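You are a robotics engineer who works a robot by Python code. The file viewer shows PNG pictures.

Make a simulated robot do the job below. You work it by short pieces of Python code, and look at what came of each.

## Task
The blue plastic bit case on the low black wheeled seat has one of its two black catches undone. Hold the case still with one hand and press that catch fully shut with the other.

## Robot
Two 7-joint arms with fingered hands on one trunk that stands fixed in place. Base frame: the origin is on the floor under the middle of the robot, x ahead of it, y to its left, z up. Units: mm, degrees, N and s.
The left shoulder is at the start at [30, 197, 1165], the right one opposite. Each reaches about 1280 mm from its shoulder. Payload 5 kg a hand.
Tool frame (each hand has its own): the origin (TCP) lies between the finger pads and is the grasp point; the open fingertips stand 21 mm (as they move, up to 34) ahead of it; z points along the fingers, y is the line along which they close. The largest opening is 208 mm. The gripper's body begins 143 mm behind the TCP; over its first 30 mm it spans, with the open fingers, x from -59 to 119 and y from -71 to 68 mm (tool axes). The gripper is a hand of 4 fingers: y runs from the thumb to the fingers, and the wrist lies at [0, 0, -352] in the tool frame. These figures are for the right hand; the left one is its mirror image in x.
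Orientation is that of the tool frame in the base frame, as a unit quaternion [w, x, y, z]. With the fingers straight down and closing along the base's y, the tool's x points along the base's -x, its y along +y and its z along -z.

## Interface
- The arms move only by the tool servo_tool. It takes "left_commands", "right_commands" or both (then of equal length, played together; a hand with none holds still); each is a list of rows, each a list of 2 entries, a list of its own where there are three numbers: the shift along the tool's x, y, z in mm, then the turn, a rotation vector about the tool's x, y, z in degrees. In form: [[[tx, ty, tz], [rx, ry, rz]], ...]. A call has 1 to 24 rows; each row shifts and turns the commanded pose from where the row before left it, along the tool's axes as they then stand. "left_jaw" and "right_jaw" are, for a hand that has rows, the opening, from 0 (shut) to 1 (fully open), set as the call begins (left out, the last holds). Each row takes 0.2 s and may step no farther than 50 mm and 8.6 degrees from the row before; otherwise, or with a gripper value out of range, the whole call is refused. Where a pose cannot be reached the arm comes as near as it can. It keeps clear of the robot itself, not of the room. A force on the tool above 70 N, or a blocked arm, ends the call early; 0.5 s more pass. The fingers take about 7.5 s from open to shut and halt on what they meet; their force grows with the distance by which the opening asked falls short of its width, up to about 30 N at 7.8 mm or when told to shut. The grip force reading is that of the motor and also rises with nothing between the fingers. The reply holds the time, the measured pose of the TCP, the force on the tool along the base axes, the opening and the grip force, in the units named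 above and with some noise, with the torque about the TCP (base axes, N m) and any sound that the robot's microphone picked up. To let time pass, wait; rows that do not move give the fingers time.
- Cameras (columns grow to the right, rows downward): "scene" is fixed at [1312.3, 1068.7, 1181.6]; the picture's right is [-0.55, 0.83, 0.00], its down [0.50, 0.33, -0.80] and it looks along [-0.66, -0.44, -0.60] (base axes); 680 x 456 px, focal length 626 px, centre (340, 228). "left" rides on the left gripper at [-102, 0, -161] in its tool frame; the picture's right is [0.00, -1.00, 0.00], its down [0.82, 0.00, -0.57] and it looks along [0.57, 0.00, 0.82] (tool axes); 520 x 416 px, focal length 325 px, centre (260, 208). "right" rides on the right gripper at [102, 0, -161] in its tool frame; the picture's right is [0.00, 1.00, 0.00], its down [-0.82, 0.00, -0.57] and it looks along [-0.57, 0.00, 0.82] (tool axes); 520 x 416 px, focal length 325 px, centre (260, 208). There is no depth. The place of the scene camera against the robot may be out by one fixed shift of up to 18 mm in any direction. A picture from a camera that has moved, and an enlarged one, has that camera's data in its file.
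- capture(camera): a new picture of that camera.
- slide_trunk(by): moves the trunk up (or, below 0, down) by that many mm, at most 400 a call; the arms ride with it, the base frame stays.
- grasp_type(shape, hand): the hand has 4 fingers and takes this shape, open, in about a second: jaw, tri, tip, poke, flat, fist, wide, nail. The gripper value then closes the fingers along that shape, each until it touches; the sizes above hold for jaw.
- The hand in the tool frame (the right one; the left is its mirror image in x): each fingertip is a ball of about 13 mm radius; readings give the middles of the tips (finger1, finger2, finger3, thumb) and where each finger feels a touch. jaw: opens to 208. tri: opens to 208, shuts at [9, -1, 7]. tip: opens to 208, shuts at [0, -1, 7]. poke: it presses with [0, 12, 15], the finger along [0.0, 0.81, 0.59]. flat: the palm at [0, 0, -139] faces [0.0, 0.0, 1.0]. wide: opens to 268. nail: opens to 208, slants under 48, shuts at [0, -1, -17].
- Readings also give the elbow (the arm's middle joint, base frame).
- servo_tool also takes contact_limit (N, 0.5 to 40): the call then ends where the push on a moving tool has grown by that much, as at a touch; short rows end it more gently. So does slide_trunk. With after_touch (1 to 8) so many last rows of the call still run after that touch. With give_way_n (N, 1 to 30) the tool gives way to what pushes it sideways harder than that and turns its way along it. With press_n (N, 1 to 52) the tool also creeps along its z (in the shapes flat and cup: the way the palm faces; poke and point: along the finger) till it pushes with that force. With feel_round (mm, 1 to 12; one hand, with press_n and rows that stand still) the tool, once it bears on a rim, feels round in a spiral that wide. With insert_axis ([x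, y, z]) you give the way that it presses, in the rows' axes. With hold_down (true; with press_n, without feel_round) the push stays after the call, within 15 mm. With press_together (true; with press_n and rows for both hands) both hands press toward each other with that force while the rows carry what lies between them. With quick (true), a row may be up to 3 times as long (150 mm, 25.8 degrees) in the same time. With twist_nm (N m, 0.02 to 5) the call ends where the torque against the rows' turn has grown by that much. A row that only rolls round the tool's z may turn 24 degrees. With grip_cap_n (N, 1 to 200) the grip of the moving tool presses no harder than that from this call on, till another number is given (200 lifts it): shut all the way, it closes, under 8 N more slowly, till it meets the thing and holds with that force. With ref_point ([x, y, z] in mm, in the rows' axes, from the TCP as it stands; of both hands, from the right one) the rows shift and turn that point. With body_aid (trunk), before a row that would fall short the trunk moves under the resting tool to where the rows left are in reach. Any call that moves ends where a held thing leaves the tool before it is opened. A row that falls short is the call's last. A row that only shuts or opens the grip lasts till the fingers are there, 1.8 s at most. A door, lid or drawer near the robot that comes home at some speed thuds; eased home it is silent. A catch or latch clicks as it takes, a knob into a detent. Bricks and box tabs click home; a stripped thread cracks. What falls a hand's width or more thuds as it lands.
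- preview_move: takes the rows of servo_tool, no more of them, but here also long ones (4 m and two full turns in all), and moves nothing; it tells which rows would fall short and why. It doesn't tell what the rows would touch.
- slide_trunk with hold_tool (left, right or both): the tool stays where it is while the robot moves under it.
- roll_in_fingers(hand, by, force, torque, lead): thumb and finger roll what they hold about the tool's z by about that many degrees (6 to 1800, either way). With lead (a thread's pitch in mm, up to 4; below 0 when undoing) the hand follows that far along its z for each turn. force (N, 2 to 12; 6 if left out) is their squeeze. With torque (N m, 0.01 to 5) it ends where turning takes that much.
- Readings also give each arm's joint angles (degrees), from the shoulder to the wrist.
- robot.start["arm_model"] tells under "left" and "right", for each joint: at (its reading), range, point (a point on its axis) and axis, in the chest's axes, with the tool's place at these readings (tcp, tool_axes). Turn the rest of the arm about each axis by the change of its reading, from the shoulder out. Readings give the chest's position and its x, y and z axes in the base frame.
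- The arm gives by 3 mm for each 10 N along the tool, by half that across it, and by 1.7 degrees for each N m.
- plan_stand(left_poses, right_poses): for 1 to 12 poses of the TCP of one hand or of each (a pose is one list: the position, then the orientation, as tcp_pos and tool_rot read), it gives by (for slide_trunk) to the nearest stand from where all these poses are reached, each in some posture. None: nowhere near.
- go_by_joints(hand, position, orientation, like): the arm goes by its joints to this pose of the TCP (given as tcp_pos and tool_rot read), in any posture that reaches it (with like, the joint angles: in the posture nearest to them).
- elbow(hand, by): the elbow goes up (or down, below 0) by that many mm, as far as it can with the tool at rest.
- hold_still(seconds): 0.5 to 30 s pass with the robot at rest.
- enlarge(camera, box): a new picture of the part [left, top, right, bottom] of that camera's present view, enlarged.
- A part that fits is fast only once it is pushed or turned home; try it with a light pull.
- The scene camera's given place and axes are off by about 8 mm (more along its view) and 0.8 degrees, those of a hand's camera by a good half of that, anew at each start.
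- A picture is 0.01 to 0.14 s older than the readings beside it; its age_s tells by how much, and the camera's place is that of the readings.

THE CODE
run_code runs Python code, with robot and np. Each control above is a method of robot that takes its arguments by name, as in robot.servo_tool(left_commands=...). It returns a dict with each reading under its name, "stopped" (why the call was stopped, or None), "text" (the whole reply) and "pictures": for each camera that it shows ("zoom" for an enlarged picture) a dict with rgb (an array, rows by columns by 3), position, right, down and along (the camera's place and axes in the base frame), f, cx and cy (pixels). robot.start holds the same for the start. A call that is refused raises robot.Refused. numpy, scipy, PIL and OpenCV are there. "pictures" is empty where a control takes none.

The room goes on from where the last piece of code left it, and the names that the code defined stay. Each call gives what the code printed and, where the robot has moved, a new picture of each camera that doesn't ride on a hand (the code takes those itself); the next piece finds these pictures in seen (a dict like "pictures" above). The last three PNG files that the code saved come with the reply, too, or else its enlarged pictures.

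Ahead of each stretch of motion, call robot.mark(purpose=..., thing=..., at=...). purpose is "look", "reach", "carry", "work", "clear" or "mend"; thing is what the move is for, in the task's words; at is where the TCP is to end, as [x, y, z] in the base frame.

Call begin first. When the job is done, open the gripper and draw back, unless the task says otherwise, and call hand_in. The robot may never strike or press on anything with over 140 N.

Request:
begin()

```text
The code runs in /workdir/runs/start0.
time: 0.0
left_tcp_pos: [42.8, 761.9, 395.0]
left_tool_rot: [0.0, 0.0, 1.0, -0.001]
left_wrist_force: [0.5, -0.2, 0.2]
left_ft_torque: [-0.01, -0.01, 0.01]
left_width: 207.9
left_gripper_force: 0.1
left_shape: jaw
left_fingertips: [[-36.8, 116.4, 8.2], [0.2, 116.0, 8.2], [36.7, 116.3, 8.9], [0.2, -120.5, 6.1]]
left_joint angles: [77.4, 63.6, -16.2, 92.7, 70.9, 12.6, -60.5]
left_elbow: [113.2, 669.5, 1177.8]
right_tcp_pos: [651.2, 8.5, 492.1]
right_tool_rot: [-0.001, 0.0, 1.0, -0.001]
right_wrist_force: [0.0, -0.7, -0.6]
right_ft_torque: [-0.01, -0.03, 0.0]
right_width: 208.1
right_gripper_force: 0.0
right_shape: jaw
right_fingertips: [[37.4, 115.8, 8.9], [0.5, 115.8, 9.0], [-37.4, 116.1, 9.3], [-0.5, -119.1, 5.7]]
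right_joint angles: [-1.7, 79.2, 7.6, 87.4, -64.0, 30.8, -26.2]
right_elbow: [510.0, -195.7, 1218.9]
trunk travel left (down, up): [-17.0, 473.0]
chest position: [2.8, 2.6, 1162.6]
chest axes: [[1.0, 0.0002, -0.0027], [-0.0002, 1.0, -0.0029], [0.0027, 0.0029, 1.0]]
at 0 s; pictures: scene
```

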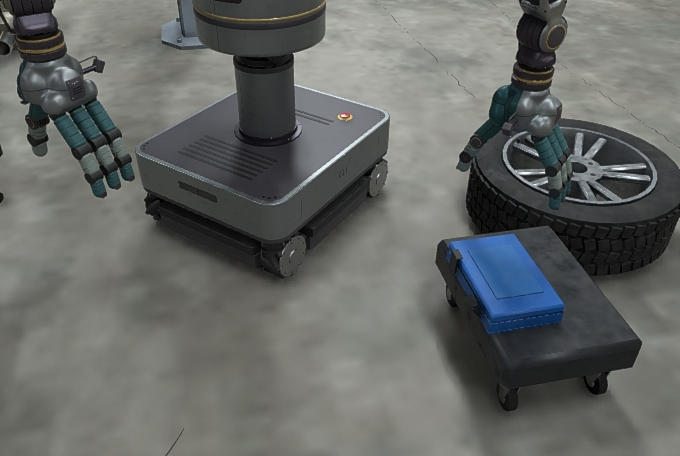

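```python
from PIL import Image
print(robot.start.keys())
print(robot.start['arm_model'])
z=robot.enlarge(camera="scene", box=[420,205,660,420])
Image.fromarray(z['pictures']['zoom']['rgb']).save('a.png')
l=robot.capture(camera="left"); r=robot.capture(camera="right")
Image.fromarray(l['pictures']['left']['rgb']).save('b.png')
Image.fromarray(r['pictures']['right']['rgb']).save('c.png')
for p in (z['pictures']['zoom'],l['pictures']['left'],r['pictures']['right']):
    print({k:v for k,v in p.items() if k!='rgb'}, p['rgb'].shape)
```

```text
dict_keys(['stopped', 'text', 'time', 'left_tcp_pos', 'left_tool_rot', 'left_wrist_force', 'left_ft_torque', 'left_width', 'left_gripper_force', 'left_shape', 'left_fingertips', 'left_joint angles', 'left_elbow', 'right_tcp_pos', 'right_tool_rot', 'right_wrist_force', 'right_ft_torque', 'right_width', 'right_gripper_force', 'right_shape', 'right_fingertips', 'right_joint angles', 'right_elbow', 'trunk travel left (down, up)', 'chest position', 'chest axes', 'pictures', 'arm_model'])
{'left': {'at': [77.43, 63.56, -16.19, 92.65, 70.86, 12.57, -60.52], 'range': [[-129.0, 129.0], [-84.0, 118.0], [-147.0, 147.0], [2.0, 147.0], [-164.0, 164.0], [-115.0, 115.0], [-172.0, 172.0]], 'point': [[27.3, 132.9, -165.0], [26.8, 193.5, 2.4], [54.7, 333.2, 19.9], [112.3, 665.9, 18.9], [94.1, 723.9, -115.8], [38.5, 757.5, -409.0], [38.8, 757.8, -479.0]], 'axis': [[-0.0026, 0.3402, 0.9404], [-0.9758, 0.2047, -0.0767], [-0.1945, -0.9733, -0.122], [-0.9649, 0.1675, 0.2022], [0.1852, -0.1118, 0.9763], [-0.4922, -0.8705, -0.0063], [-0.0044, -0.0048, 1.0]], 'slides': [False, False, False, False, False, False, False], 'tcp': [40.1, 759.1, -761.1], 'tool_axes': [[-1.0, 0.0001, -0.0044], [0.0001, 1.0, 0.0048], [0.0044, 0.0048, -1.0]]}, 'right': {'at': [-1.66,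 79.16, 7.61, 87.39, -64.0, 30.8, -26.17], 'range': [[-129.0, 129.0], [-84.0, 118.0], [-147.0, 147.0], [2.0, 147.0], [-164.0, 164.0], [-115.0, 115.0], [-172.0, 172.0]], 'point': [[27.3, -138.7, -165.8], [26.8, -200.3, 1.2], [167.6, -205.7, 28.4], [504.2, -198.5, 54.4], [578.5, -135.5, -56.7], [647.4, 3.7, -313.7], [647.7, 4.0, -383.7]], 'axis': [[0.0026, 0.3456, -0.9384], [-0.03, 0.938, 0.3454], [0.9812, -0.0383, 0.1891], [-0.055, 0.884, 0.4642], [0.2295, 0.4636, -0.8558], [-0.8975, 0.441, -0.0018], [0.0043, 0.0047, -1.0]], 'slides': [False, False, False, False, False, False, False], 'tcp': [648.9, 5.4, -665.8], 'tool_axes': [[-1.0, -0.0001, -0.0043], [-0.0001, 1.0, 0.0047], [0.0043, 0.0047, -1.0]]}}
{'position': array([1312.3, 1068.7, 1181.6]), 'right': array([-0.5533,  0.833 ,  0.    ]), 'down': array([ 0.5025,  0.3338, -0.7976]), 'along': array([-0.6643, -0.4413, -0.6032]), 'f': 1328.6, 'cx': -41.1, 'cy': 48.8, 'age_s': 0.043} (456, 680, 3)
{'position': array([145.5, 762.9, 555.1]), 'right': array([ 0.0039, -1.    ,  0.0017]), 'down': array([-0.8204, -0.0022,  0.5718]), 'along': array([-0.5718, -0.0036, -0.8204]), 'f': 324.6, 'cx': 260.0, 'cy': 208.0, 'age_s': 0.049} (416, 520, 3)
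{'position': array([550.3,   9.1, 653.2]), 'right': array([ 0.0052,  1.    , -0.0021]), 'down': array([ 0.8212, -0.0031,  0.5707]), 'along': array([ 0.5707, -0.0047, -0.8212]), 'f': 324.6, 'cx': 260.0, 'cy': 208.0, 'age_s': 0.037} (416, 520, 3)
at 0 s; pictures: a.png, b.png, c.png
```

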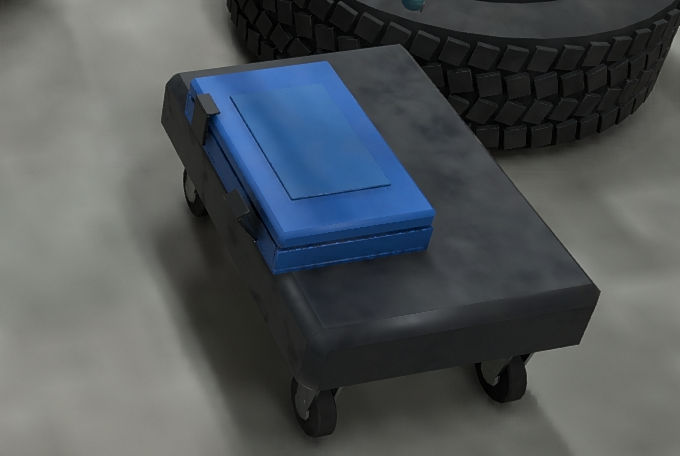

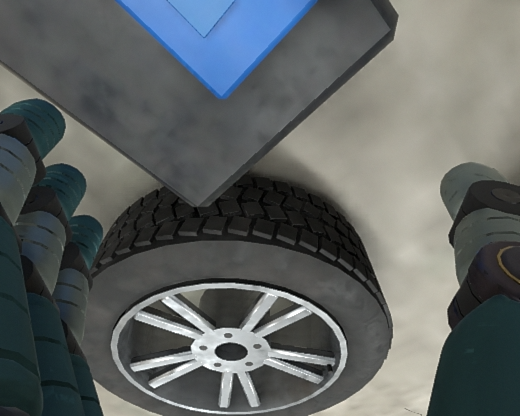

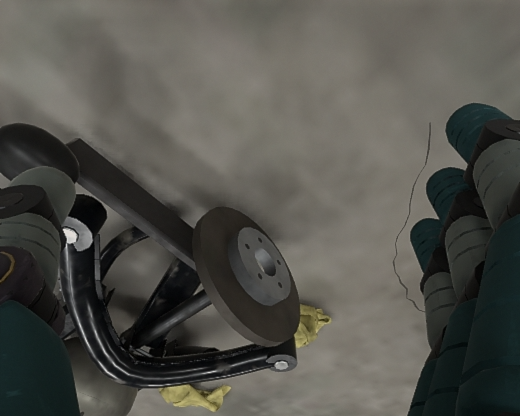

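```python
S0=robot.start['pictures']['scene']; L0=l['pictures']['left']; R0=r['pictures']['right']
print({k:v for k,v in S0.items() if k!='rgb'})
def zoom(cam,box,name,gain=1.0):
    p=robot.enlarge(camera=cam, box=box)['pictures']['zoom']
    a=p['rgb'].astype(float)/255
    a=np.clip(a**(1/gain),0,1)
    Image.fromarray((a*255).astype('uint8')).save(name)
    return p
Z1=zoom('scene',[430,225,580,340],'a.png',1.5)
Z2=zoom('scene',[452,285,532,340],'b.png',1.7)
Z3=zoom('scene',[430,230,510,285],'c.png',1.7)
for p in (Z1,Z2,Z3): print({k:v for k,v in p.items() if k!='rgb'}, p['rgb'].shape)
```

```text
{'position': array([1312.3, 1068.7, 1181.6]), 'right': array([-0.5533,  0.833 ,  0.    ]), 'down': array([ 0.5025,  0.3338, -0.7976]), 'along': array([-0.6643, -0.4413, -0.6032]), 'f': 626.4, 'cx': 340.0, 'cy': 228.0, 'age_s': 0.043}
{'position': array([1312.3, 1068.7, 1181.6]), 'right': array([-0.5533,  0.833 ,  0.    ]), 'down': array([ 0.5025,  0.3338, -0.7976]), 'along': array([-0.6643, -0.4413, -0.6032]), 'f': 2483.9, 'cx': -314.3, 'cy': 11.9, 'age_s': 0.043} (456, 680, 3)
{'position': array([1312.3, 1068.7, 1181.6]), 'right': array([-0.5533,  0.833 ,  0.    ]), 'down': array([ 0.5025,  0.3338, -0.7976]), 'along': array([-0.6643, -0.4413, -0.6032]), 'f': 5193.6, 'cx': -920.2, 'cy': -472.6, 'age_s': 0.043} (456, 680, 3)
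{'position': array([1312.3, 1068.7, 1181.6]), 'right': array([-0.5533,  0.833 ,  0.    ]), 'down': array([ 0.5025,  0.3338, -0.7976]), 'along': array([-0.6643, -0.4413, -0.6032]), 'f': 5193.6, 'cx': -737.8, 'cy': -16.6, 'age_s': 0.043} (456, 680, 3)
at 0 s; pictures: a.png, b.png, c.png
```

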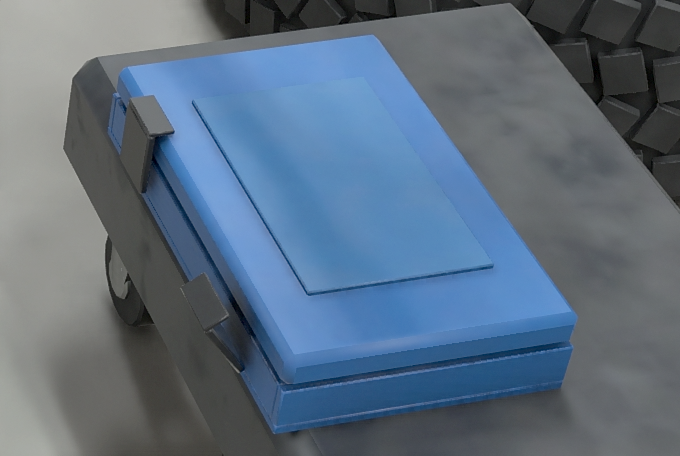

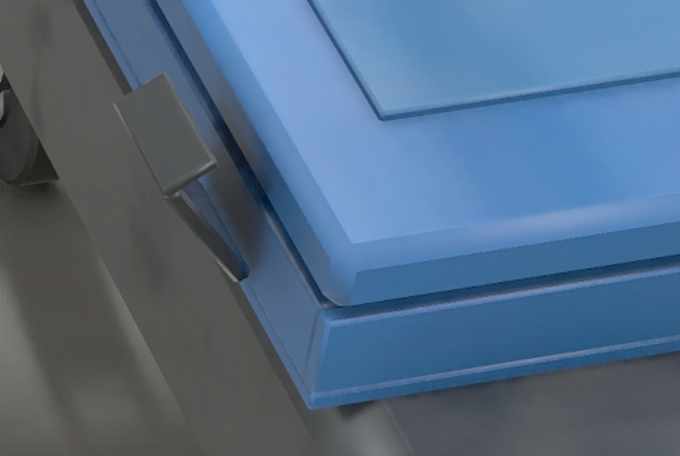

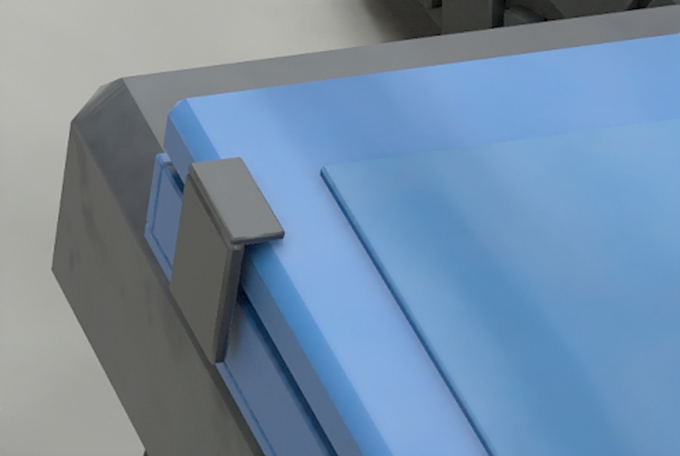

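```python
np.set_printoptions(precision=1,suppress=True)
def ray(p,u,v):
    d=p['along']+p['right']*(u-p['cx'])/p['f']+p['down']*(v-p['cy'])/p['f']
    return np.array(p['position'],float), d/np.linalg.norm(d)
def tri(*rs):
    A=np.zeros((3,3));b=np.zeros(3)
    for o,d in rs:
        M=np.eye(3)-np.outer(d,d);A+=M;b+=M@o
    x=np.linalg.solve(A,b)
    return x,[float(np.linalg.norm(np.cross(x-o,d))) for o,d in rs]
def onz(p,u,v,z):
    o,d=ray(p,u,v); return o+d*(z-o[2])/d[2]
def proj(p,X):
    d=np.array(X,float)-p['position']; w=d@p['along']
    return np.array([p['cx']+p['f']*(d@p['right'])/w,p['cy']+p['f']*(d@p['down'])/w])
print(tri(ray(Z1,374,35),ray(L0,223,97)))
print(tri(ray(Z1,513,3),ray(L0,198,207)))
print(tri(ray(Z1,364,77),ray(L0,205,37)))
print(tri(ray(Z1,98,57),ray(L0,392,31)))
ZL=zoom('left',[100,0,410,220],'a.png',1.3)
print({k:v for k,v in ZL.items() if k!='rgb'})
```

```text
(array([ 70.9, 774.4, 260.4]), [22.46141953849782, 22.461419538497776])
(array([-61.8, 819.3, 229.8]), [21.497106159605245, 21.497106159605238])
(array([117.8, 785.6, 262.8]), [22.189430001722737, 22.18943000172273])
(array([106. , 607.4, 179.6]), [18.656779701013505, 18.65677970101353])
{'position': array([145.5, 762.9, 555.1]), 'right': array([ 0., -1.,  0.]), 'down': array([-0.8, -0. ,  0.6]), 'along': array([-0.6, -0. , -0.8]), 'f': 544.5, 'cx': 268.4, 'cy': 348.9, 'age_s': 0.049}
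at 0 s; pictures: a.png
```

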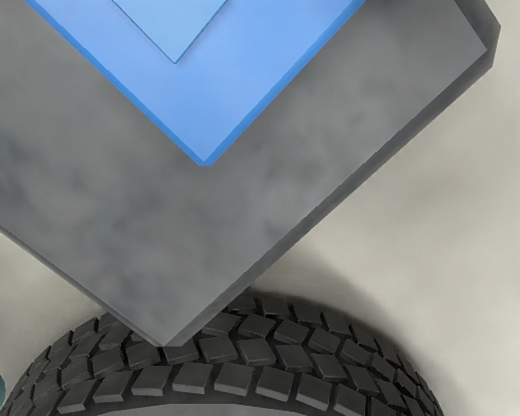

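```python
np.set_printoptions(precision=3,suppress=True)
from scipy.spatial.transform import Rotation as Rot
from PIL import ImageDraw
def Rq(q): return Rot.from_quat([q[1],q[2],q[3],q[0]]).as_matrix()
def tips(rd,h):
    return np.array(rd[h+'_tcp_pos'])+np.array(rd[h+'_fingertips'])@Rq(rd[h+'_tool_rot']).T
def mark(p,pts,name,gain=1.4,scale=1,rad=None):
    a=np.clip((p['rgb']/255.)**(1/gain),0,1)
    im=Image.fromarray((a*255).astype('uint8'))
    if scale!=1: im=im.resize((im.width*scale,im.height*scale),Image.BICUBIC)
    d=ImageDraw.Draw(im)
    for X in pts:
        u,v=proj(p,X)*scale
        d.ellipse([u-1.5,v-1.5,u+1.5,v+1.5],fill=(255,0,0))
        if rad:
            r_=rad*scale*p['f']/((np.array(X)-p['position'])@p['along'])
            d.ellipse([u-r_,v-r_,u+r_,v+r_],outline=(255,255,0))
    im.save(name)
st=robot.start
ZA=robot.enlarge(camera='scene',box=[440,110,600,220])['pictures']['zoom']
ZB=robot.enlarge(camera='scene',box=[0,105,160,215])['pictures']['zoom']
mark(ZA,tips(st,'left'),'a.png',rad=13); mark(ZB,tips(st,'right'),'b.png',rad=13)
mark(L0,tips(st,'left'),'c.png',rad=13,scale=2)
print(tips(st,'left'),[proj(ZA,x) for x in tips(st,'left')])
print(tips(st,'right'),[proj(ZB,x) for x in tips(st,'right')])
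```

```text
[[ 79.6   878.283 386.567]
 [ 42.6   877.883 386.568]
 [  6.1   878.182 385.867]
 [ 42.6   641.388 389.141]] [array([577.005, 397.395]), array([596.872, 364.454]), array([616.761, 334.52 ]), array([189.798, 233.663])]
[[ 613.782  124.282  483.043]
 [ 650.682  124.282  482.869]
 [ 688.581  124.581  482.493]
 [ 651.689 -110.611  486.637]] [array([611.395, 292.365]), array([554.656, 326.174]), array([494.587, 362.804]), array([247.465, 187.185])]
at 0 s; pictures: a.png, b.png, c.png
```

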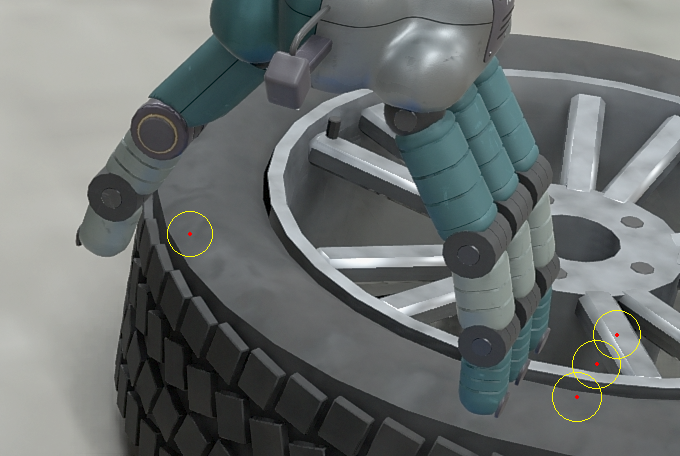

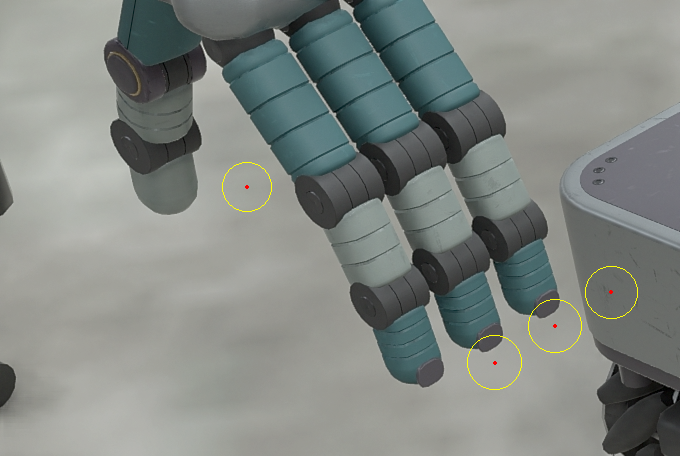

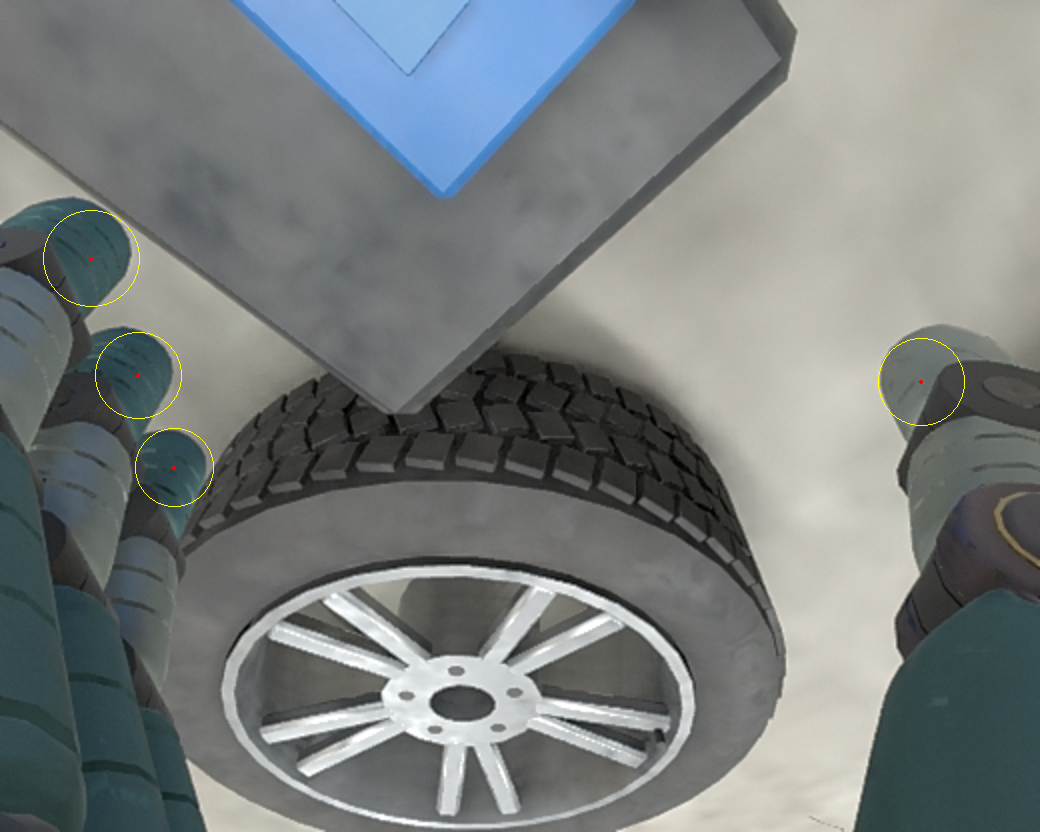

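```python
from scipy.optimize import least_squares
def corr(p,x):
    R=Rot.from_rotvec(np.radians(x[3:6])).as_matrix()
    q=dict(p); q['position']=p['position']+x[:3]
    for k in('right','down','along'): q[k]=R@p[k]
    return q
tl=tips(st,'left');tr=tips(st,'right')
known=[(ZA,tl[0],(483,394)),(ZA,tl[3],(104,233)),(ZB,tr[0],(528,289)),(ZB,tr[1],(470,323)),(ZB,tr[2],(411,358)),(ZB,tr[3],(166,186))]
shared=[((Z1,374,35),(L0,222.5,93.5)),((Z1,364,77),(L0,204.5,37.5)),((Z1,513,3),(L0,198,205))]
def res(x):
    r_=list(x[:3]/12)+list(x[3:6]/0.8)
    for p,X,uv in known: r_+=list((proj(corr(p,x),X)-uv)/3)
    for i,((p,u,v),(q,a,b)) in enumerate(shared):
        X=x[6+3*i:9+3*i]
        r_+=list((proj(corr(p,x),X)-(u,v))/3)+list((proj(q,X)-(a,b))/4)
    return r_
sol=least_squares(res,np.r_[np.zeros(6),70,774,260,117,785,262,-60,819,230])
xs=sol.x[:6];print(sol.x,sol.fun)
z1=corr(Z1,xs);z2=corr(Z2,xs);z3=corr(Z3,xs)
for H in (sol.x[8],):
    for n,(p,u,v) in dict(FR=(z1,374,35),NR=(z1,574,312),NL=(z2,352,243),FL=(z3,187,98),hook1=(z3,284,233),hook2=(z3,240,157),hook3=(z3,232,240)).items(): print(n,onz(p,u,v,H))
for uv in [(508,409),(596,392)]: print(onz(corr(S0,xs),*uv,0))
```

```text
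[ -1.786  22.656   0.322   0.329   0.435  -0.821  62.69  798.296 260.533
 107.851 808.694 262.192 -97.384 845.571 204.611] [-0.149  1.888  0.027  0.411  0.544 -1.026  0.382 -0.174  0.718 -0.128
  0.316  0.145  0.445 -0.007 -0.234  0.448 -0.51  -0.398 -0.438  0.025
 -0.799  0.373 -0.309  0.009 -0.527  0.231 -0.243  0.111 -0.537  0.497]
FR [ 62.183 798.943 260.533]
NR [237.603 975.126 260.533]
NL [350.032 861.639 260.533]
FL [174.301 686.096 260.533]
hook1 [215.275 734.358 260.533]
hook2 [190.88  710.097 260.533]
hook3 [226.074 723.505 260.533]
[347.767 938.776   0.   ]
[ 188.943 1094.413    0.   ]
at 0 s; pictures: none, as the robot has not moved
```

```python
np.set_printoptions(precision=1,suppress=True)
H=260.5
NL=onz(z2,352,243,H);FL=onz(z3,187,98,H)
a=(FL-NL);Lc=np.linalg.norm(a);a/=Lc; up=np.array([0,0,1.]); n=np.cross(up,a)
print(Lc,a*100,n*100)
def cf(X): d=np.array(X)-NL; return np.array([d@n,d@a,d[2]])
def fc(c): return NL+c[0]*n+c[1]*a+c[2]*up
def ona(p,u,v,s):
    o,d=ray(p,u,v); return cf(o+d*(s-(o-NL)@a)/(d@a))
for s0 in (31,35,39):
    print('s0',s0)
    for nm,(p,u,v,s) in dict(hinge=(z2,243,279,s0),top=(z2,168,195,s0),tip=(z2,216,163,s0),top2=(z2,114,104,s0+34),tip2=(z2,164,72,s0+34),
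      Fhinge=(z3,219,362,Lc-s0-34),Ftop=(z3,232,240,Lc-s0-34),Ftip=(z3,284,233,Lc-s0-34),Ftop2=(z3,192,163,Lc-s0),Ftip2=(z3,240,157,Lc-s0)).items(): print('  ',nm,ona(p,u,v,s))
for nm,(p,u,v) in dict(basebot=(z2,310,409),basetop=(z2,322,316),lidbot=(z2,352,305),lidch=(z2,356,270),Rbot=(z1,561,388),Rtop=(z1,572,347)).items(): print(nm,ona(p,u,v,-5))
for nm,(p,u,v) in dict(s1=(z1,513,3),s2=(z3,124,78)).items(): print(nm,cf(onz(p,u,v,205)))
zz=corr(z['pictures']['zoom'],xs)
for uv in[(322,328),(593,282),(400,44),(180,73)]: print(cf(onz(zz,*uv,205)),onz(zz,*uv,205))
s0c=corr(S0,xs)
for uv in[(137,150),(268,208),(390,115),(290,278),(378,196)]: print(onz(s0c,*uv,290),onz(s0c,*uv,0))
```

```text
248.39730607353852 [-70.7 -70.7   0. ] [ 70.7 -70.7   0. ]
s0 31
   hinge [ 10.   31.  -41.1]
   top [35.8 31.  -5.9]
   tip [24.1 31.   3.1]
   top2 [37.2 65.  -5.3]
   tip2 [24.7 65.   3.6]
   Fhinge [  9.2 183.4 -43.4]
   Ftop [ 11.1 183.4   1.7]
   Ftip [ -4.2 183.4   1.7]
   Ftop2 [ 10.2 217.4   2.1]
   Ftip2 [ -4.1 217.4   2. ]
s0 35
   hinge [  7.7  35.  -45.5]
   top [ 33.6  35.  -10.1]
   tip [21.9 35.  -1.1]
   top2 [35.1 69.  -9.4]
   tip2 [22.5 69.  -0.4]
   Fhinge [ 11.2 179.4 -39.6]
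   Ftop [ 13.  179.4   5.3]
   Ftip [ -2.2 179.4   5.3]
   Ftop2 [ 12.2 213.4   5.6]
   Ftip2 [ -2.2 213.4   5.5]
s0 39
   hinge [  5.4  39.  -49.9]
   top [ 31.4  39.  -14.4]
   tip [19.6 39.  -5.3]
   top2 [ 33.   73.  -13.5]
   tip2 [20.4 73.  -4.5]
   Fhinge [ 13.1 175.4 -35.9]
   Ftop [ 15.  175.4   8.9]
   Ftip [ -0.2 175.4   8.9]
   Ftop2 [ 14.1 209.4   9.1]
   Ftip2 [ -0.2 209.4   8.9]
basebot [  4.7  -5.  -53.4]
basetop [  7.   -5.  -19.4]
lidbot [ -0.7  -5.  -17.1]
lidch [ 0.3 -5.  -4.5]
Rbot [-162.8   -5.   -53.6]
Rtop [-161.7   -5.   -22.2]
s1 [-305.1  327.6  -55.5]
s2 [-15.6 327.4 -55.5]
[-14.2 -78.3 -55.5] [395.4 927.  205. ]
[-305.3  -77.9  -55.5] [ 189.3 1132.7  205. ]
[-303.5  328.1  -55.5] [-96.6 844.5 205. ]
[-16.4 327.2 -55.5] [106.9 642.  205. ]
[ 315.7 -221.8  290. ] [  -7.8 -648.8    0. ]
[336.9 262.3 290. ] [20.3 -7.2  0. ]
[-272.5  267.5  290. ] [-787.2   -0.4    0. ]
[516.8 462.5 290. ] [258.8 258.1   0. ]
[140.6 462.7 290. ] [-239.8  258.3    0. ]
at 0 s; pictures: none, as the robot has not moved
```

```python
def qR(R):
    q=Rot.from_matrix(R).as_quat(); return [float(q[3]),float(q[0]),float(q[1]),float(q[2])]
def frame(zv,yv):
    zv=np.array(zv,float);zv/=np.linalg.norm(zv);yv=np.array(yv,float);yv-=zv*(yv@zv);yv/=np.linalg.norm(yv)
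    return np.c_[np.cross(yv,zv),yv,zv]
def pose(P,R): return [float(v) for v in P]+qR(R)
import time
for nm,P in dict(catch=fc([40,50,-12]),FL=fc([-20,235,15]),mid=fc([-80,124,15]),front=fc([-15,124,15])).items():
    for zv in ([0,0,-1],[-0.3,0.7,-0.7],[0,0.7,-0.7]):
        t=time.time()
        try:
            o=robot.plan_stand(right_poses=[pose(P,frame(zv,[0,1,0]))])
            print(nm,P,zv,o['text'],round(time.time()-t,1))
        except Exception as e: print(nm,zv,e)
```

```text
catch [342.9 798.  248.5] [0, 0, -1] by: None 0.2
catch [342.9 798.  248.5] [-0.3, 0.7, -0.7] by: None 0.2
catch [342.9 798.  248.5] [0, 0.7, -0.7] by: None 0.2
FL [169.6 709.7 275.5] [0, 0, -1] by: None 0.2
FL [169.6 709.7 275.5] [-0.3, 0.7, -0.7] by: None 0.2
FL [169.6 709.7 275.5] [0, 0.7, -0.7] by: None 0.2
mid [205.7 830.6 275.5] [0, 0, -1] by: None 0.2
mid [205.7 830.6 275.5] [-0.3, 0.7, -0.7] by: None 0.2
mid [205.7 830.6 275.5] [0, 0.7, -0.7] by: None 0.1
front [251.7 784.6 275.5] [0, 0, -1] by: None 0.2
front [251.7 784.6 275.5] [-0.3, 0.7, -0.7] by: None 0.2
front [251.7 784.6 275.5] [0, 0.7, -0.7] by: None 0.2
at 0 s; pictures: scene
```

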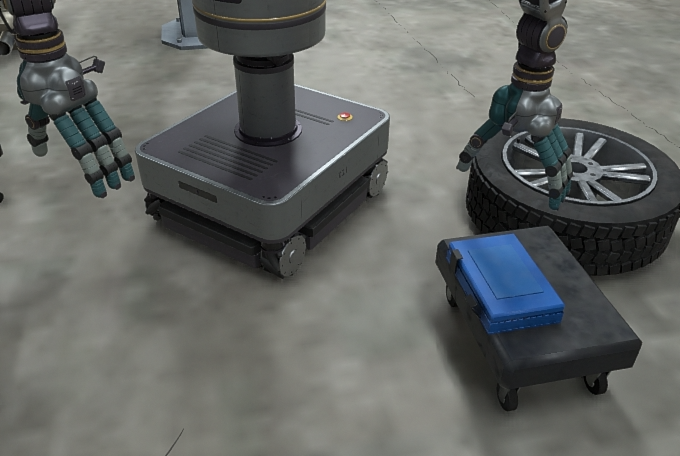

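```python
def ok(h,P,R):
    o=robot.plan_stand(**{h+'_poses':[pose(P,R)]}); return o.get('by')
print(robot.plan_stand(right_poses=[pose([651,8,492],frame([0,0,-1],[0,1,0]))]))
for zt in (260,400,550):
  for x in (200,350,500,650):
    out=[]
    for zv in ([0,0,-1],[0,0.7,-0.7],[-0.4,0.7,-0.6],[-0.3,0.9,-0.3]):
        best=None
        for y in range(900,100,-50):
            b=ok('right',[x,y,zt],frame(zv,[0,1,0]))
            if b is not None: best=(y,b);break
        out.append(best)
    print(zt,x,out)
```

```text
{'stopped': None, 'text': 'by: 0.0', 'by': 0.0, 'pictures': {}}
260 200 [None, None, None, None]
260 350 [(300, 0.0), (250, 0.0), None, None]
260 500 [(250, 0.0), (300, 0.0), None, None]
260 650 [None, None, None, None]
400 200 [(550, 0.0), (650, 0.0), (550, 0.0), (300, 0.0)]
400 350 [(500, 0.0), (650, 0.0), (500, 0.0), (350, 0.0)]
400 500 [(400, 0.0), (550, 0.0), (300, 0.0), (150, 0.0)]
400 650 [(250, 0.0), (350, 0.0), None, None]
550 200 [(600, 0.0), (800, 0.0), (750, 0.0), (750, 0.0)]
550 350 [(550, 0.0), (750, 0.0), (650, 0.0), (650, 0.0)]
550 500 [(450, 0.0), (650, 0.0), (500, 0.0), (500, 0.0)]
550 650 [(350, 0.0), (550, 0.0), (200, 0.0), None]
at 0 s; pictures: scene
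```

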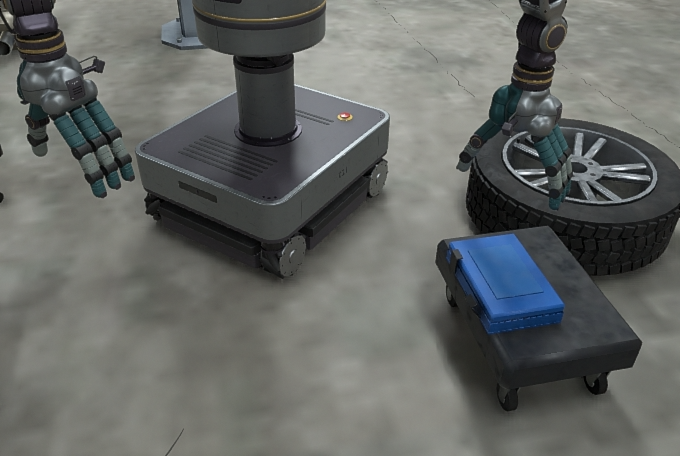

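```python
def cur(rd,h): return np.array(rd[h+'_tcp_pos'],float),Rq(rd[h+'_tool_rot'])
def row(P0,R0,P1,R1):
    return [[float(v) for v in R0.T@(np.array(P1)-P0)],[float(v) for v in np.degrees(Rot.from_matrix(R0.T@R1).as_rotvec())]]
Pr,Rr=cur(st,'right');Pl,Rl=cur(st,'left')
for nm,P in dict(catch=fc([40,50,-12]),FL=fc([-20,235,15]),FLside=fc([20,250,0]),t1=[350,450,260],t2=[350,550,260],t3=[250,600,275]).items():
    d=np.array(P)-[30,-197,1150]
    for yv in ([0,1,0],[1,0,0],[-1,0,0]):
        o=robot.preview_move(right_commands=[row(Pr,Rr,P,frame(d,yv))])
        print(nm,np.linalg.norm(d).round(),yv,o['text'])
```

```text
catch 1379.0 [0, 1, 0] right hand would fall short: row 1 (row 1: joint 2 at its end (1 is at the shoulder); short by 288.0 mm and 16.0 degrees; no clear posture reaches the last pose from here; with body_aid the robot looks for a place from which the rows are in reach)
right fingertips at the last pose, as now bent (base frame): [[283.0, 884.0, 312.0], [318.0, 884.0, 324.0], [352.0, 884.0, 336.0], [373.0, 720.0, 166.0]]
catch 1379.0 [1, 0, 0] right hand would fall short: row 1 (row 1: joint 2 at its end (1 is at the shoulder); short by 295.0 mm and 35.0 degrees; no clear posture reaches the last pose from here; with body_aid the robot looks for a place from which the rows are in reach)
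right fingertips at the last pose, as now bent (base frame): [[458.0, 809.0, 290.0], [458.0, 785.0, 263.0], [458.0, 760.0, 235.0], [229.0, 822.0, 229.0]]
catch 1379.0 [-1, 0, 0] right hand would fall short: row 1 (row 1: joint 2 at its end (1 is at the shoulder); short by 294.0 mm and 31.0 degrees; no clear posture reaches the last pose from here; with body_aid the robot looks for a place from which the rows are in reach)
right fingertips at the last pose, as now bent (base frame): [[232.0, 799.0, 200.0], [232.0, 824.0, 227.0], [232.0, 848.0, 255.0], [460.0, 782.0, 265.0]]
FL 1267.0 [0, 1, 0] right hand would fall short: row 1 (row 1: joint 2 at its end (1 is at the shoulder); short by 192.0 mm and 11.0 degrees; no clear posture reaches the last pose from here; with body_aid the robot looks for a place from which the rows are in reach)
right fingertips at the last pose, as now bent (base frame): [[121.0, 797.0, 347.0], [157.0, 797.0, 353.0], [194.0, 797.0, 359.0], [184.0, 631.0, 189.0]]
FL 1267.0 [1, 0, 0] right hand would fall short: row 1 (row 1: joint 2 at its end (1 is at the shoulder); short by 193.0 mm and 23.0 degrees; no clear posture reaches the last pose from here; with body_aid the robot looks for a place from which the rows are in reach)
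right fingertips at the last pose, as now bent (base frame): [[286.0, 732.0, 307.0], [286.0, 706.0, 280.0], [286.0, 681.0, 254.0], [52.0, 723.0, 264.0]]
FL 1267.0 [-1, 0, 0] right hand would fall short: row 1 (row 1: joint 2 at its end (1 is at the shoulder); short by 206.0 mm and 22.0 degrees; no clear posture reaches the last pose from here; with body_aid the robot looks for a place from which the rows are in reach)
right fingertips at the last pose, as now bent (base frame): [[55.0, 699.0, 235.0], [55.0, 725.0, 262.0], [55.0, 751.0, 289.0], [289.0, 704.0, 283.0]]
FLside 1253.0 [0, 1, 0] right hand would fall short: row 1 (row 1: joint 2 at its end (1 is at the shoulder); short by 186.0 mm and 10.0 degrees; no clear posture reaches the last pose from here; with body_aid the robot looks for a place from which the rows are in reach)
right fingertips at the last pose, as now bent (base frame): [[138.0, 760.0, 329.0], [174.0, 760.0, 335.0], [211.0, 760.0, 342.0], [203.0, 589.0, 177.0]]
FLside 1253.0 [1, 0, 0] right hand would fall short: row 1 (row 1: joint 2 at its end (1 is at the shoulder); short by 191.0 mm and 23.0 degrees; no clear posture reaches the last pose from here; with body_aid the robot looks for a place from which the rows are in reach)
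right fingertips at the last pose, as now bent (base frame): [[304.0, 693.0, 292.0], [304.0, 667.0, 267.0], [304.0, 640.0, 241.0], [70.0, 685.0, 247.0]]
FLside 1253.0 [-1, 0, 0] right hand would fall short: row 1 (row 1: joint 2, 5 at its end (1 is at the shoulder); short by 223.0 mm and 26.0 degrees; no clear posture reaches the last pose from here; with body_aid the robot looks for a place from which the rows are in reach)
right fingertips at the last pose, as now bent (base frame): [[74.0, 660.0, 219.0], [74.0, 687.0, 245.0], [73.0, 713.0, 271.0], [306.0, 664.0, 269.0]]
t1 1146.0 [0, 1, 0] right hand would fall short: row 1 (row 1: joint 2 at its end (1 is at the shoulder); short by 61.0 mm and 4.0 degrees; no clear posture reaches the last pose from here; with body_aid the robot looks for a place from which the rows are in reach)
right fingertips at the last pose, as now bent (base frame): [[296.0, 550.0, 304.0], [330.0, 550.0, 317.0], [365.0, 550.0, 329.0], [375.0, 355.0, 194.0]]
t1 1146.0 [1, 0, 0] right hand would fall short: row 1 (row 1: the arm would meet the robot's body; short by 175.0 mm and 30.0 degrees; no clear posture reaches the last pose from here; with body_aid the robot looks for a place from which the rows are in reach)
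right fingertips at the last pose, as now bent (base frame): [[464.0, 466.0, 303.0], [464.0, 436.0, 281.0], [464.0, 406.0, 259.0], [238.0, 473.0, 230.0]]
t1 1146.0 [-1, 0, 0] right hand would fall short: row 1 (row 1: joint 2 at its end (1 is at the shoulder); short by 69.0 mm and 11.0 degrees; no clear posture reaches the last pose from here; with body_aid the robot looks for a place from which the rows are in reach)
right fingertips at the last pose, as now bent (base frame): [[241.0, 444.0, 207.0], [241.0, 474.0, 228.0], [241.0, 504.0, 250.0], [466.0, 433.0, 284.0]]
t2 1205.0 [0, 1, 0] right hand would fall short: row 1 (row 1: joint 2 at its end (1 is at the shoulder); short by 106.0 mm and 7.0 degrees; no clear posture reaches the last pose from here; with body_aid the robot looks for a place from which the rows are in reach)
right fingertips at the last pose, as now bent (base frame): [[293.0, 646.0, 311.0], [328.0, 646.0, 323.0], [363.0, 646.0, 336.0], [377.0, 460.0, 188.0]]
t2 1205.0 [1, 0, 0] right hand would fall short: row 1 (row 1: joint 2 at its end (1 is at the shoulder); short by 105.0 mm and 17.0 degrees; no clear posture reaches the last pose from here; with body_aid the robot looks for a place from which the rows are in reach)
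right fingertips at the last pose, as now bent (base frame): [[464.0, 564.0, 303.0], [464.0, 535.0, 279.0], [464.0, 507.0, 255.0], [237.0, 574.0, 233.0]]
t2 1205.0 [-1, 0, 0] right hand would fall short: row 1 (row 1: joint 2, 5 at its end (1 is at the shoulder); short by 129.0 mm and 19.0 degrees; no clear posture reaches the last pose from here; with body_aid the robot looks for a place from which the rows are in reach)
right fingertips at the last pose, as now bent (base frame): [[241.0, 547.0, 208.0], [241.0, 575.0, 232.0], [241.0, 603.0, 255.0], [467.0, 533.0, 282.0]]
t3 1204.0 [0, 1, 0] right hand would fall short: row 1 (row 1: joint 2 at its end (1 is at the shoulder); short by 123.0 mm and 7.0 degrees; no clear posture reaches the last pose from here; with body_aid the robot looks for a place from which the rows are in reach)
right fingertips at the last pose, as now bent (base frame): [[197.0, 692.0, 336.0], [233.0, 692.0, 345.0], [269.0, 692.0, 354.0], [271.0, 514.0, 196.0]]
t3 1204.0 [1, 0, 0] right hand would fall short: row 1 (row 1: joint 2 at its end (1 is at the shoulder); short by 122.0 mm and 17.0 degrees; no clear posture reaches the last pose from here; with body_aid the robot looks for a place from which the rows are in reach)
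right fingertips at the last pose, as now bent (base frame): [[366.0, 619.0, 311.0], [366.0, 591.0, 286.0], [366.0, 564.0, 261.0], [134.0, 618.0, 256.0]]
t3 1204.0 [-1, 0, 0] right hand would fall short: row 1 (row 1: joint 2 at its end (1 is at the shoulder); short by 134.0 mm and 17.0 degrees; no clear posture reaches the last pose from here; with body_aid the robot looks for a place from which the rows are in reach)
right fingertips at the last pose, as now bent (base frame): [[138.0, 593.0, 229.0], [138.0, 620.0, 254.0], [138.0, 647.0, 279.0], [368.0, 589.0, 289.0]]
at 0 s; pictures: scene
```

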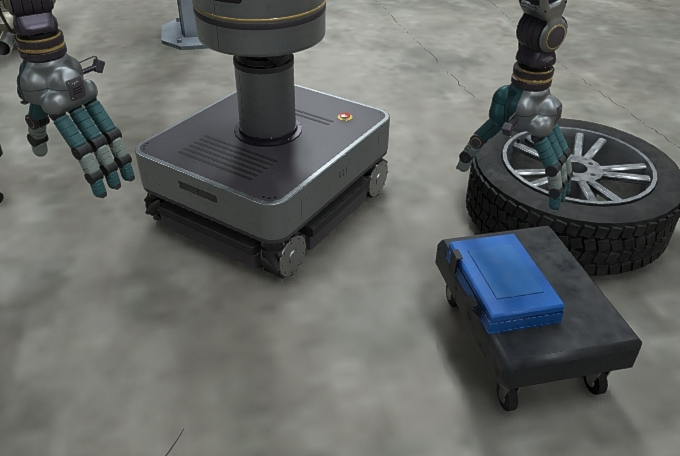

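```python
AM=st['arm_model']; CH=np.array(st['chest position']); CA=np.array(st['chest axes']).T
def fk(h,q,dz=0):
    m=AM[h]; R=np.eye(3); t=np.zeros(3); pts=[]
    for i in range(7):
        p=np.array(m['point'][i]);ax=np.array(m['axis'][i]);ax=ax/np.linalg.norm(ax)
        pts.append(R@p+t)
        Ri=Rot.from_rotvec(ax*np.radians(q[i]-m['at'][i])).as_matrix()
        t=R@(p-Ri@p)+t; R=R@Ri
    P=R@np.array(m['tcp'])+t; Rt=R@np.array(m['tool_axes']).T
    o=CH+[0,0,dz]
    return CA@P+o,CA@Rt,[CA@p+o for p in pts]
print(fk('right',st['right_joint angles'])[:2])
rg=np.array(AM['right']['range'])
rng=np.random.default_rng(0)
for nm,T in dict(FL=fc([0,248,0]),catch=fc([35,50,-10])).items():
    best=None
    for k in range(15):
        s=least_squares(lambda q: fk('right',q,-17)[0]-T,rng.uniform(rg[:,0],rg[:,1])*0.8+0.2*rg.mean(1),bounds=(rg[:,0],rg[:,1]))
        if best is None or s.cost<best.cost: best=s
    P,R,pts=fk('right',best.x,-17)
    print(nm,np.linalg.norm(best.fun).round(),best.x,'elbow',pts[3],'z',R[:,2]*100)
    for e in ([270,200,1030],[150,250,1030]):
      for yv in ([0,1,0],[-1,0,0]):
        print(robot.preview_move(right_commands=[row(Pr,Rr,T,frame(T-np.array(e),yv))])['text'].split('\n')[0])
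# finger geometry of the left hand from the scene picture
za=corr(ZA,xs)
def onx(p,u,v,x):
    o,d=ray(p,u,v); return o+d*(x-o[0])/d[0]
for nm,(u,v,x) in dict(tip=(483,394,79.6),j3=(479,349,96),j2=(464,259,98),j1=(403,122,96),ttip=(104,233,42.6),t3=(111,199,59),t2=(156,132,62)).items():
    print(nm,Rl.T@(onx(za,u,v,x)-Pl))
```

```text
(array([649.3,   6.6, 494.7]), array([[-1., -0.,  0.],
       [-0.,  1.,  0.],
       [-0.,  0., -1.]]))
FL 89.0 [ -74.6  118.    -0.    58.2   -0.1   -5.6 -155.2] elbow [ 136.5  256.7 1033.6] z [  4.3  48.6 -87.3]
right hand would fall short: row 1 (row 1: joint 2 at its end (1 is at the shoulder); short by 188.0 mm and 7.0 degrees; no clear posture reaches the last pose from here; with body_aid the robot looks for a place from which the rows are in reach)
right hand would fall short: row 1 (row 1: joint 2 at its end (1 is at the shoulder); short by 185.0 mm and 21.0 degrees; no clear posture reaches the last pose from here; with body_aid the robot looks for a place from which the rows are in reach)
right hand would fall short: row 1 (row 1: joint 2 at its end (1 is at the shoulder); short by 175.0 mm and 6.0 degrees; no clear posture reaches the last pose from here; with body_aid the robot looks for a place from which the rows are in reach)
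right hand would fall short: row 1 (row 1: joint 2 at its end (1 is at the shoulder); short by 177.0 mm and 20.0 degrees; no clear posture reaches the last pose from here; with body_aid the robot looks for a place from which the rows are in reach)
catch 174.0 [-63.8 118.    0.   49.5   0.1  -5.6 137.1] elbow [ 206.9  231.6 1024.4] z [ 13.7  58.8 -79.8]
right hand would fall short: row 1 (row 1: joint 2 at its end (1 is at the shoulder); short by 300.0 mm and 13.0 degrees; no clear posture reaches the last pose from here; with body_aid the robot looks for a place from which the rows are in reach)
right hand would fall short: row 1 (row 1: joint 2 at its end (1 is at the shoulder); short by 285.0 mm and 30.0 degrees; no clear posture reaches the last pose from here; with body_aid the robot looks for a place from which the rows are in reach)
right hand would fall short: row 1 (row 1: joint 2 at its end (1 is at the shoulder); short by 288.0 mm and 12.0 degrees; no clear posture reaches the last pose from here; with body_aid the robot looks for a place from which the rows are in reach)
right hand would fall short: row 1 (row 1: joint 2 at its end (1 is at the shoulder); short by 292.0 mm and 31.0 degrees; no clear posture reaches the last pose from here; with body_aid the robot looks for a place from which the rows are in reach)
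tip [-36.8 115.9   8.7]
j3 [-53.2 110.9 -27.8]
j2 [-55.2  92.6 -78.2]
j1 [ -53.2   46.2 -143.3]
ttip [   0.2 -121.8    6.8]
t3 [ -16.2 -114.9  -26.6]
t2 [-19.2 -93.7 -78.3]
at 0 s; pictures: scene
```

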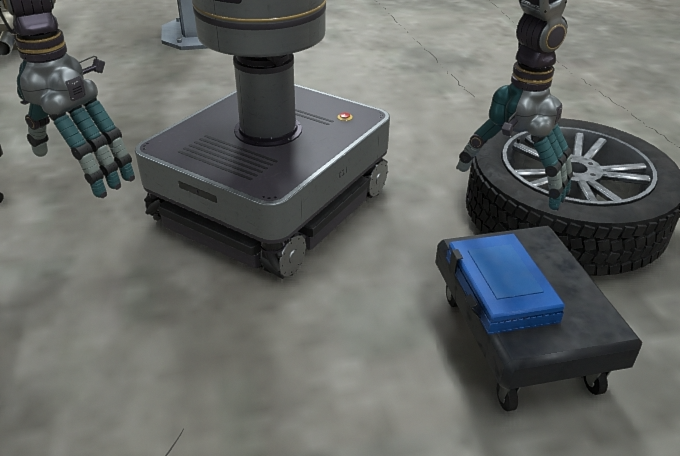

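```python
def Rz(d): return Rot.from_euler('z',d,degrees=True).as_matrix()
Rg=frame([0,0,-1],-n); Pg=fc([-80,124,-27]); Pa=Pg+[0,0,100]
for yaw,Pm in ((30,[330,650,500]),(25,[340,630,520]),(20,[330,640,500]),(30,[350,580,520])):
    Pm=np.array(Pm,float); Rm=Rz(yaw-45)@Rg
    o=robot.preview_move(left_commands=[row(Pl,Rl,Pa,Rg),row(Pa,Rg,Pg,Rg),row(Pg,Rg,Pa,Rg),row(Pa,Rg,Pm,Rm)])
    print(yaw,Pm,o['text'].split('\n')[0])
    nm_=-Rm[:,1]; am_=Rm[:,0]
    C=Pm+nm_*(80+25)+am_*(50-124)+up*20
    for tilt in (25,35):
        zv=-nm_*np.cos(np.radians(tilt))-up*np.sin(np.radians(tilt)); Rp=frame(zv,up)
        o=robot.preview_move(right_commands=[row(Pr,Rr,C+nm_*70,Rp),row(C+nm_*70,Rp,C-nm_*15,Rp)])
        print('   ',tilt,C,proj(s0c,C),o['text'].split('\n')[0])
```

```text
30 [330. 650. 500.] every row is in reach
    25 [446.6 596.  520. ] [363.7 192.4] right hand would fall short: row 2 (row 2: joint 2 at its end (1 is at the shoulder); short by 64.0 mm and 0.0 degrees; no clear posture reaches the last pose from here; it does with the tool turned by [3.0, -5.0, -14.0] degrees about the base axes; with body_aid the robot looks for a place from which the rows are in reach)
    35 [446.6 596.  520. ] [363.7 192.4] every row is in reach
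25 [340. 630. 520.] every row is in reach
    25 [451.4 566.1 540. ] [349.3 179.9] every row is in reach
    35 [451.4 566.1 540. ] [349.3 179.9] every row is in reach
20 [330. 640. 500.] every row is in reach
    25 [435.4 566.6 520. ] [353.7 185. ] every row is in reach
    35 [435.4 566.6 520. ] [353.7 185. ] every row is in reach
30 [350. 580. 520.] every row is in reach
    25 [466.6 526.  540. ] [327.3 177.3] every row is in reach
    35 [466.6 526.  540. ] [327.3 177.3] every row is in reach
at 0 s; pictures: scene
```

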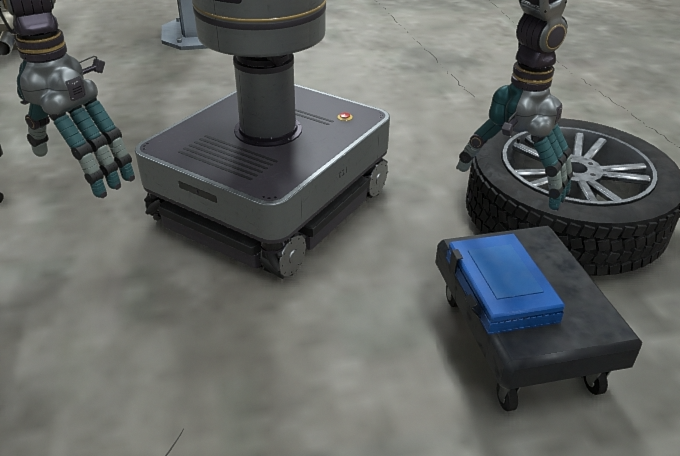

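```python
def line(P0,R0,P1,R1,step=35,astep=6.5,N=None):
    P0=np.array(P0,float);P1=np.array(P1,float)
    rv=Rot.from_matrix(R0.T@R1).as_rotvec()
    if N is None: N=int(max(2,np.ceil(1.3*max(np.linalg.norm(P1-P0)/step,np.degrees(np.linalg.norm(rv))/astep))))
    t=np.linspace(0,1,N+1); s=0.4*t+0.6*(3*t*t-2*t**3)
    return [(P0+(P1-P0)*k,R0@Rot.from_rotvec(rv*k).as_matrix()) for k in s]
def rows(ps): return [row(*ps[i],*ps[i+1]) for i in range(len(ps)-1)]
ZR=[[0,0,0],[0,0,0]]
robot.mark(purpose="reach",thing="blue plastic bit case",at=[float(v) for v in Pg])
rd=robot.servo_tool(left_commands=rows(line(Pl,Rl,Pa,Rg)))
print(rd['text'])
L1=robot.capture(camera='left')['pictures']['left']
mark(L1,[fc([0,0,0]),fc([0,248,0]),fc([-160,248,0]),fc([-160,0,0]),fc([0,124,0]),fc([-160,124,0]),fc([35,33,-8]),fc([35,67,-8]),fc([12,181,3]),fc([12,215,3])],'a.png',scale=2,gain=1.2)
```

```text
time: 3.1
left_tcp_pos: [203.3, 829.2, 334.7]
left_tool_rot: [-0.001, -0.382, 0.924, -0.001]
left_wrist_force: [0.1, -0.4, -0.1]
left_ft_torque: [0.03, -0.01, -0.01]
left_width: 207.9
left_gripper_force: 0.1
left_shape: jaw
left_fingertips: [[-36.8, 116.4, 8.2], [0.2, 116.0, 8.2], [36.7, 116.3, 8.9], [0.2, -120.5, 6.1]]
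left_joint angles: [56.2, 80.7, -39.1, 69.2, 68.0, 30.1, 17.6]
left_elbow: [272.0, 602.0, 1065.0]
right_tcp_pos: [651.0, 8.5, 492.5]
right_tool_rot: [-0.001, 0.0, 1.0, -0.001]
right_wrist_force: [-0.6, -1.3, -0.6]
right_ft_torque: [0.03, 0.02, 0.01]
right_width: 208.1
right_gripper_force: 0.1
right_shape: jaw
right_fingertips: [[37.4, 115.8, 8.9], [0.5, 115.8, 9.0], [-37.4, 116.1, 9.3], [-0.5, -119.1, 5.7]]
right_joint angles: [-1.7, 79.1, 7.6, 87.5, -64.0, 30.9, -26.1]
right_elbow: [500.9, -197.8, 1216.7]
left joints allow a turn about the tool's z of: [270.0, -150.0]
trunk travel left (down, up): [-17.0, 473.0]
chest position: [4.8, 3.1, 1164.1]
chest axes: [[1.0, -0.0001, -0.0033], [0.0001, 1.0, -0.0028], [0.0033, 0.0028, 1.0]]
at 3 s; pictures: scene, a.png
```

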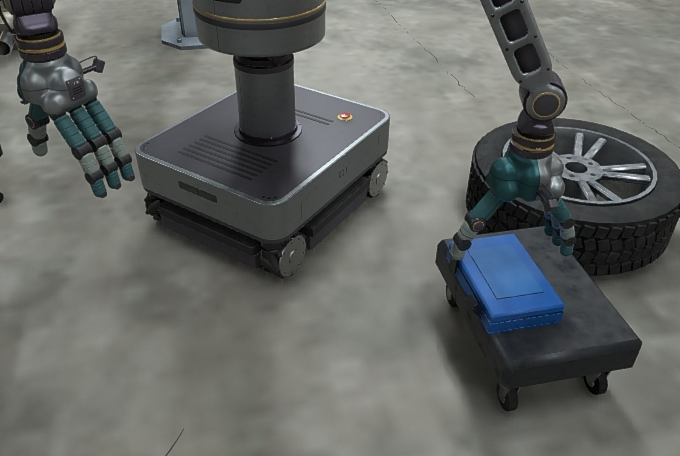

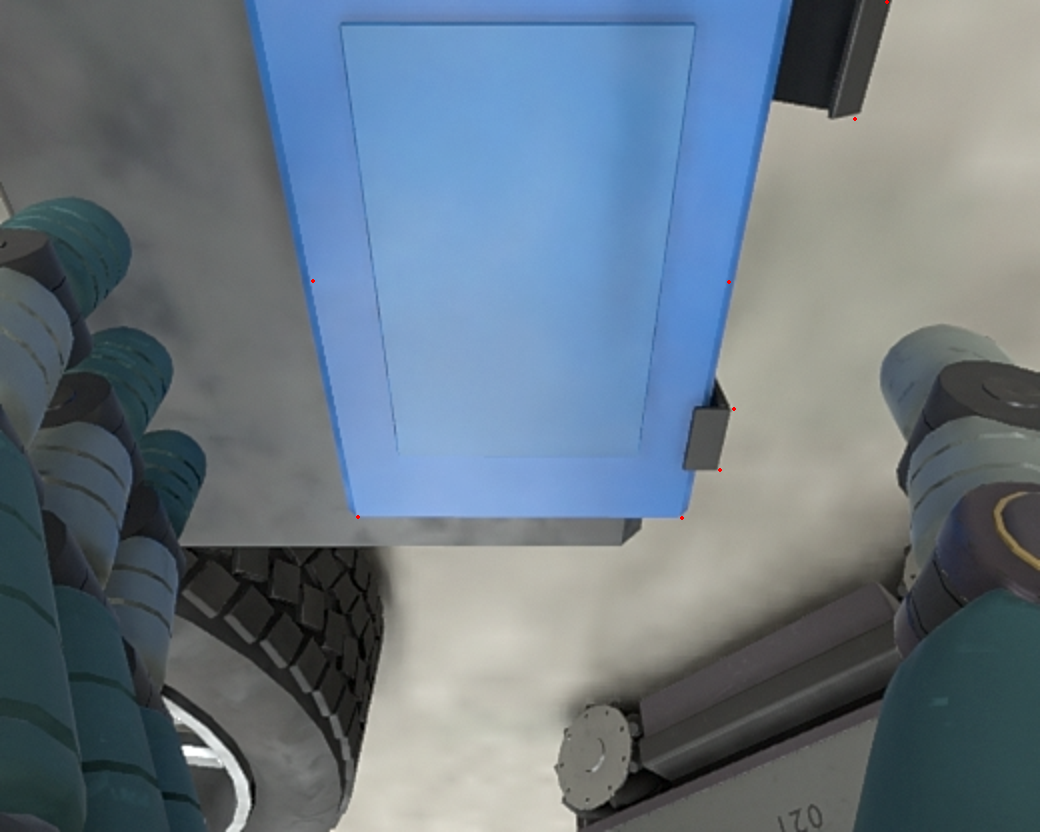

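```python
def show(rd,h):
    print('stopped:',rd['stopped'])
    print('\n'.join(x for x in rd['text'].split('\n') if not x.startswith('left' if h=='right' else 'right' if h=='left' else '#') and not x.startswith(('chest','trunk'))))
Pg=fc([-81.5,123,-19.5])
robot.mark(purpose="reach",thing="blue plastic bit case",at=[float(v) for v in Pg])
rd=robot.servo_tool(left_commands=rows(line(*cur(rd,'left'),Pg,Rg,step=20)))
print(Pg);show(rd,'left')
if rd['stopped'] is None and np.linalg.norm(rd['left_wrist_force'])<4:
    rd=robot.servo_tool(left_commands=[ZR]*3,left_jaw=0.0)
    show(rd,'left')
L2=robot.capture(camera='left')['pictures']['left']; mark(L2,[],'a.png',scale=2,gain=1.2)
Z4=zoom('scene',[420,200,600,340],'b.png',1.5)
```

```text
[205.4 832.4 241. ]
stopped: None
time: 4.9
left_tcp_pos: [207.0, 833.4, 242.6]
left_tool_rot: [-0.001, -0.382, 0.924, 0.0]
left_wrist_force: [0.2, 0.1, -0.6]
left_ft_torque: [0.07, -0.01, -0.02]
left_width: 207.9
left_gripper_force: 0.1
left_shape: jaw
left_fingertips: [[-36.8, 116.4, 8.2], [0.2, 116.0, 8.2], [36.7, 116.3, 8.9], [0.2, -120.5, 6.1]]
left_joint angles: [59.9, 93.8, -43.1, 50.8, 66.3, 33.1, 27.9]
left_elbow: [240.3, 575.7, 956.7]
left joints allow a turn about the tool's z of: [260.0, -140.0]
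stopped: None
time: 7.7
left_tcp_pos: [207.1, 833.6, 243.1]
left_tool_rot: [0.0, -0.382, 0.924, 0.0]
left_wrist_force: [-0.3, 0.0, 0.5]
left_mean force: [-0.22, 0.14, 0.23]
left_ft_torque: [-0.06, -0.05, -0.01]
left_width: 166.5
left_gripper_force: 29.7
left_shape: jaw
left_fingertips: [[-37.0, 96.2, 8.8], [0.2, 95.6, 9.2], [37.2, 95.9, 9.2], [0.5, -96.3, 7.4]]
left_touch: [[-37.3, 86.3, 9.4], [-1.0, 85.9, 9.7], [37.2, 85.7, 8.4], [0.0, -84.1, 7.3]]
left_joint angles: [59.9, 93.6, -43.0, 51.0, 66.5, 33.0, 27.6]
left_elbow: [240.9, 573.0, 959.1]
left joints allow a turn about the tool's z of: [260.0, -140.0]
at 8 s; pictures: scene, a.png, b.png
```

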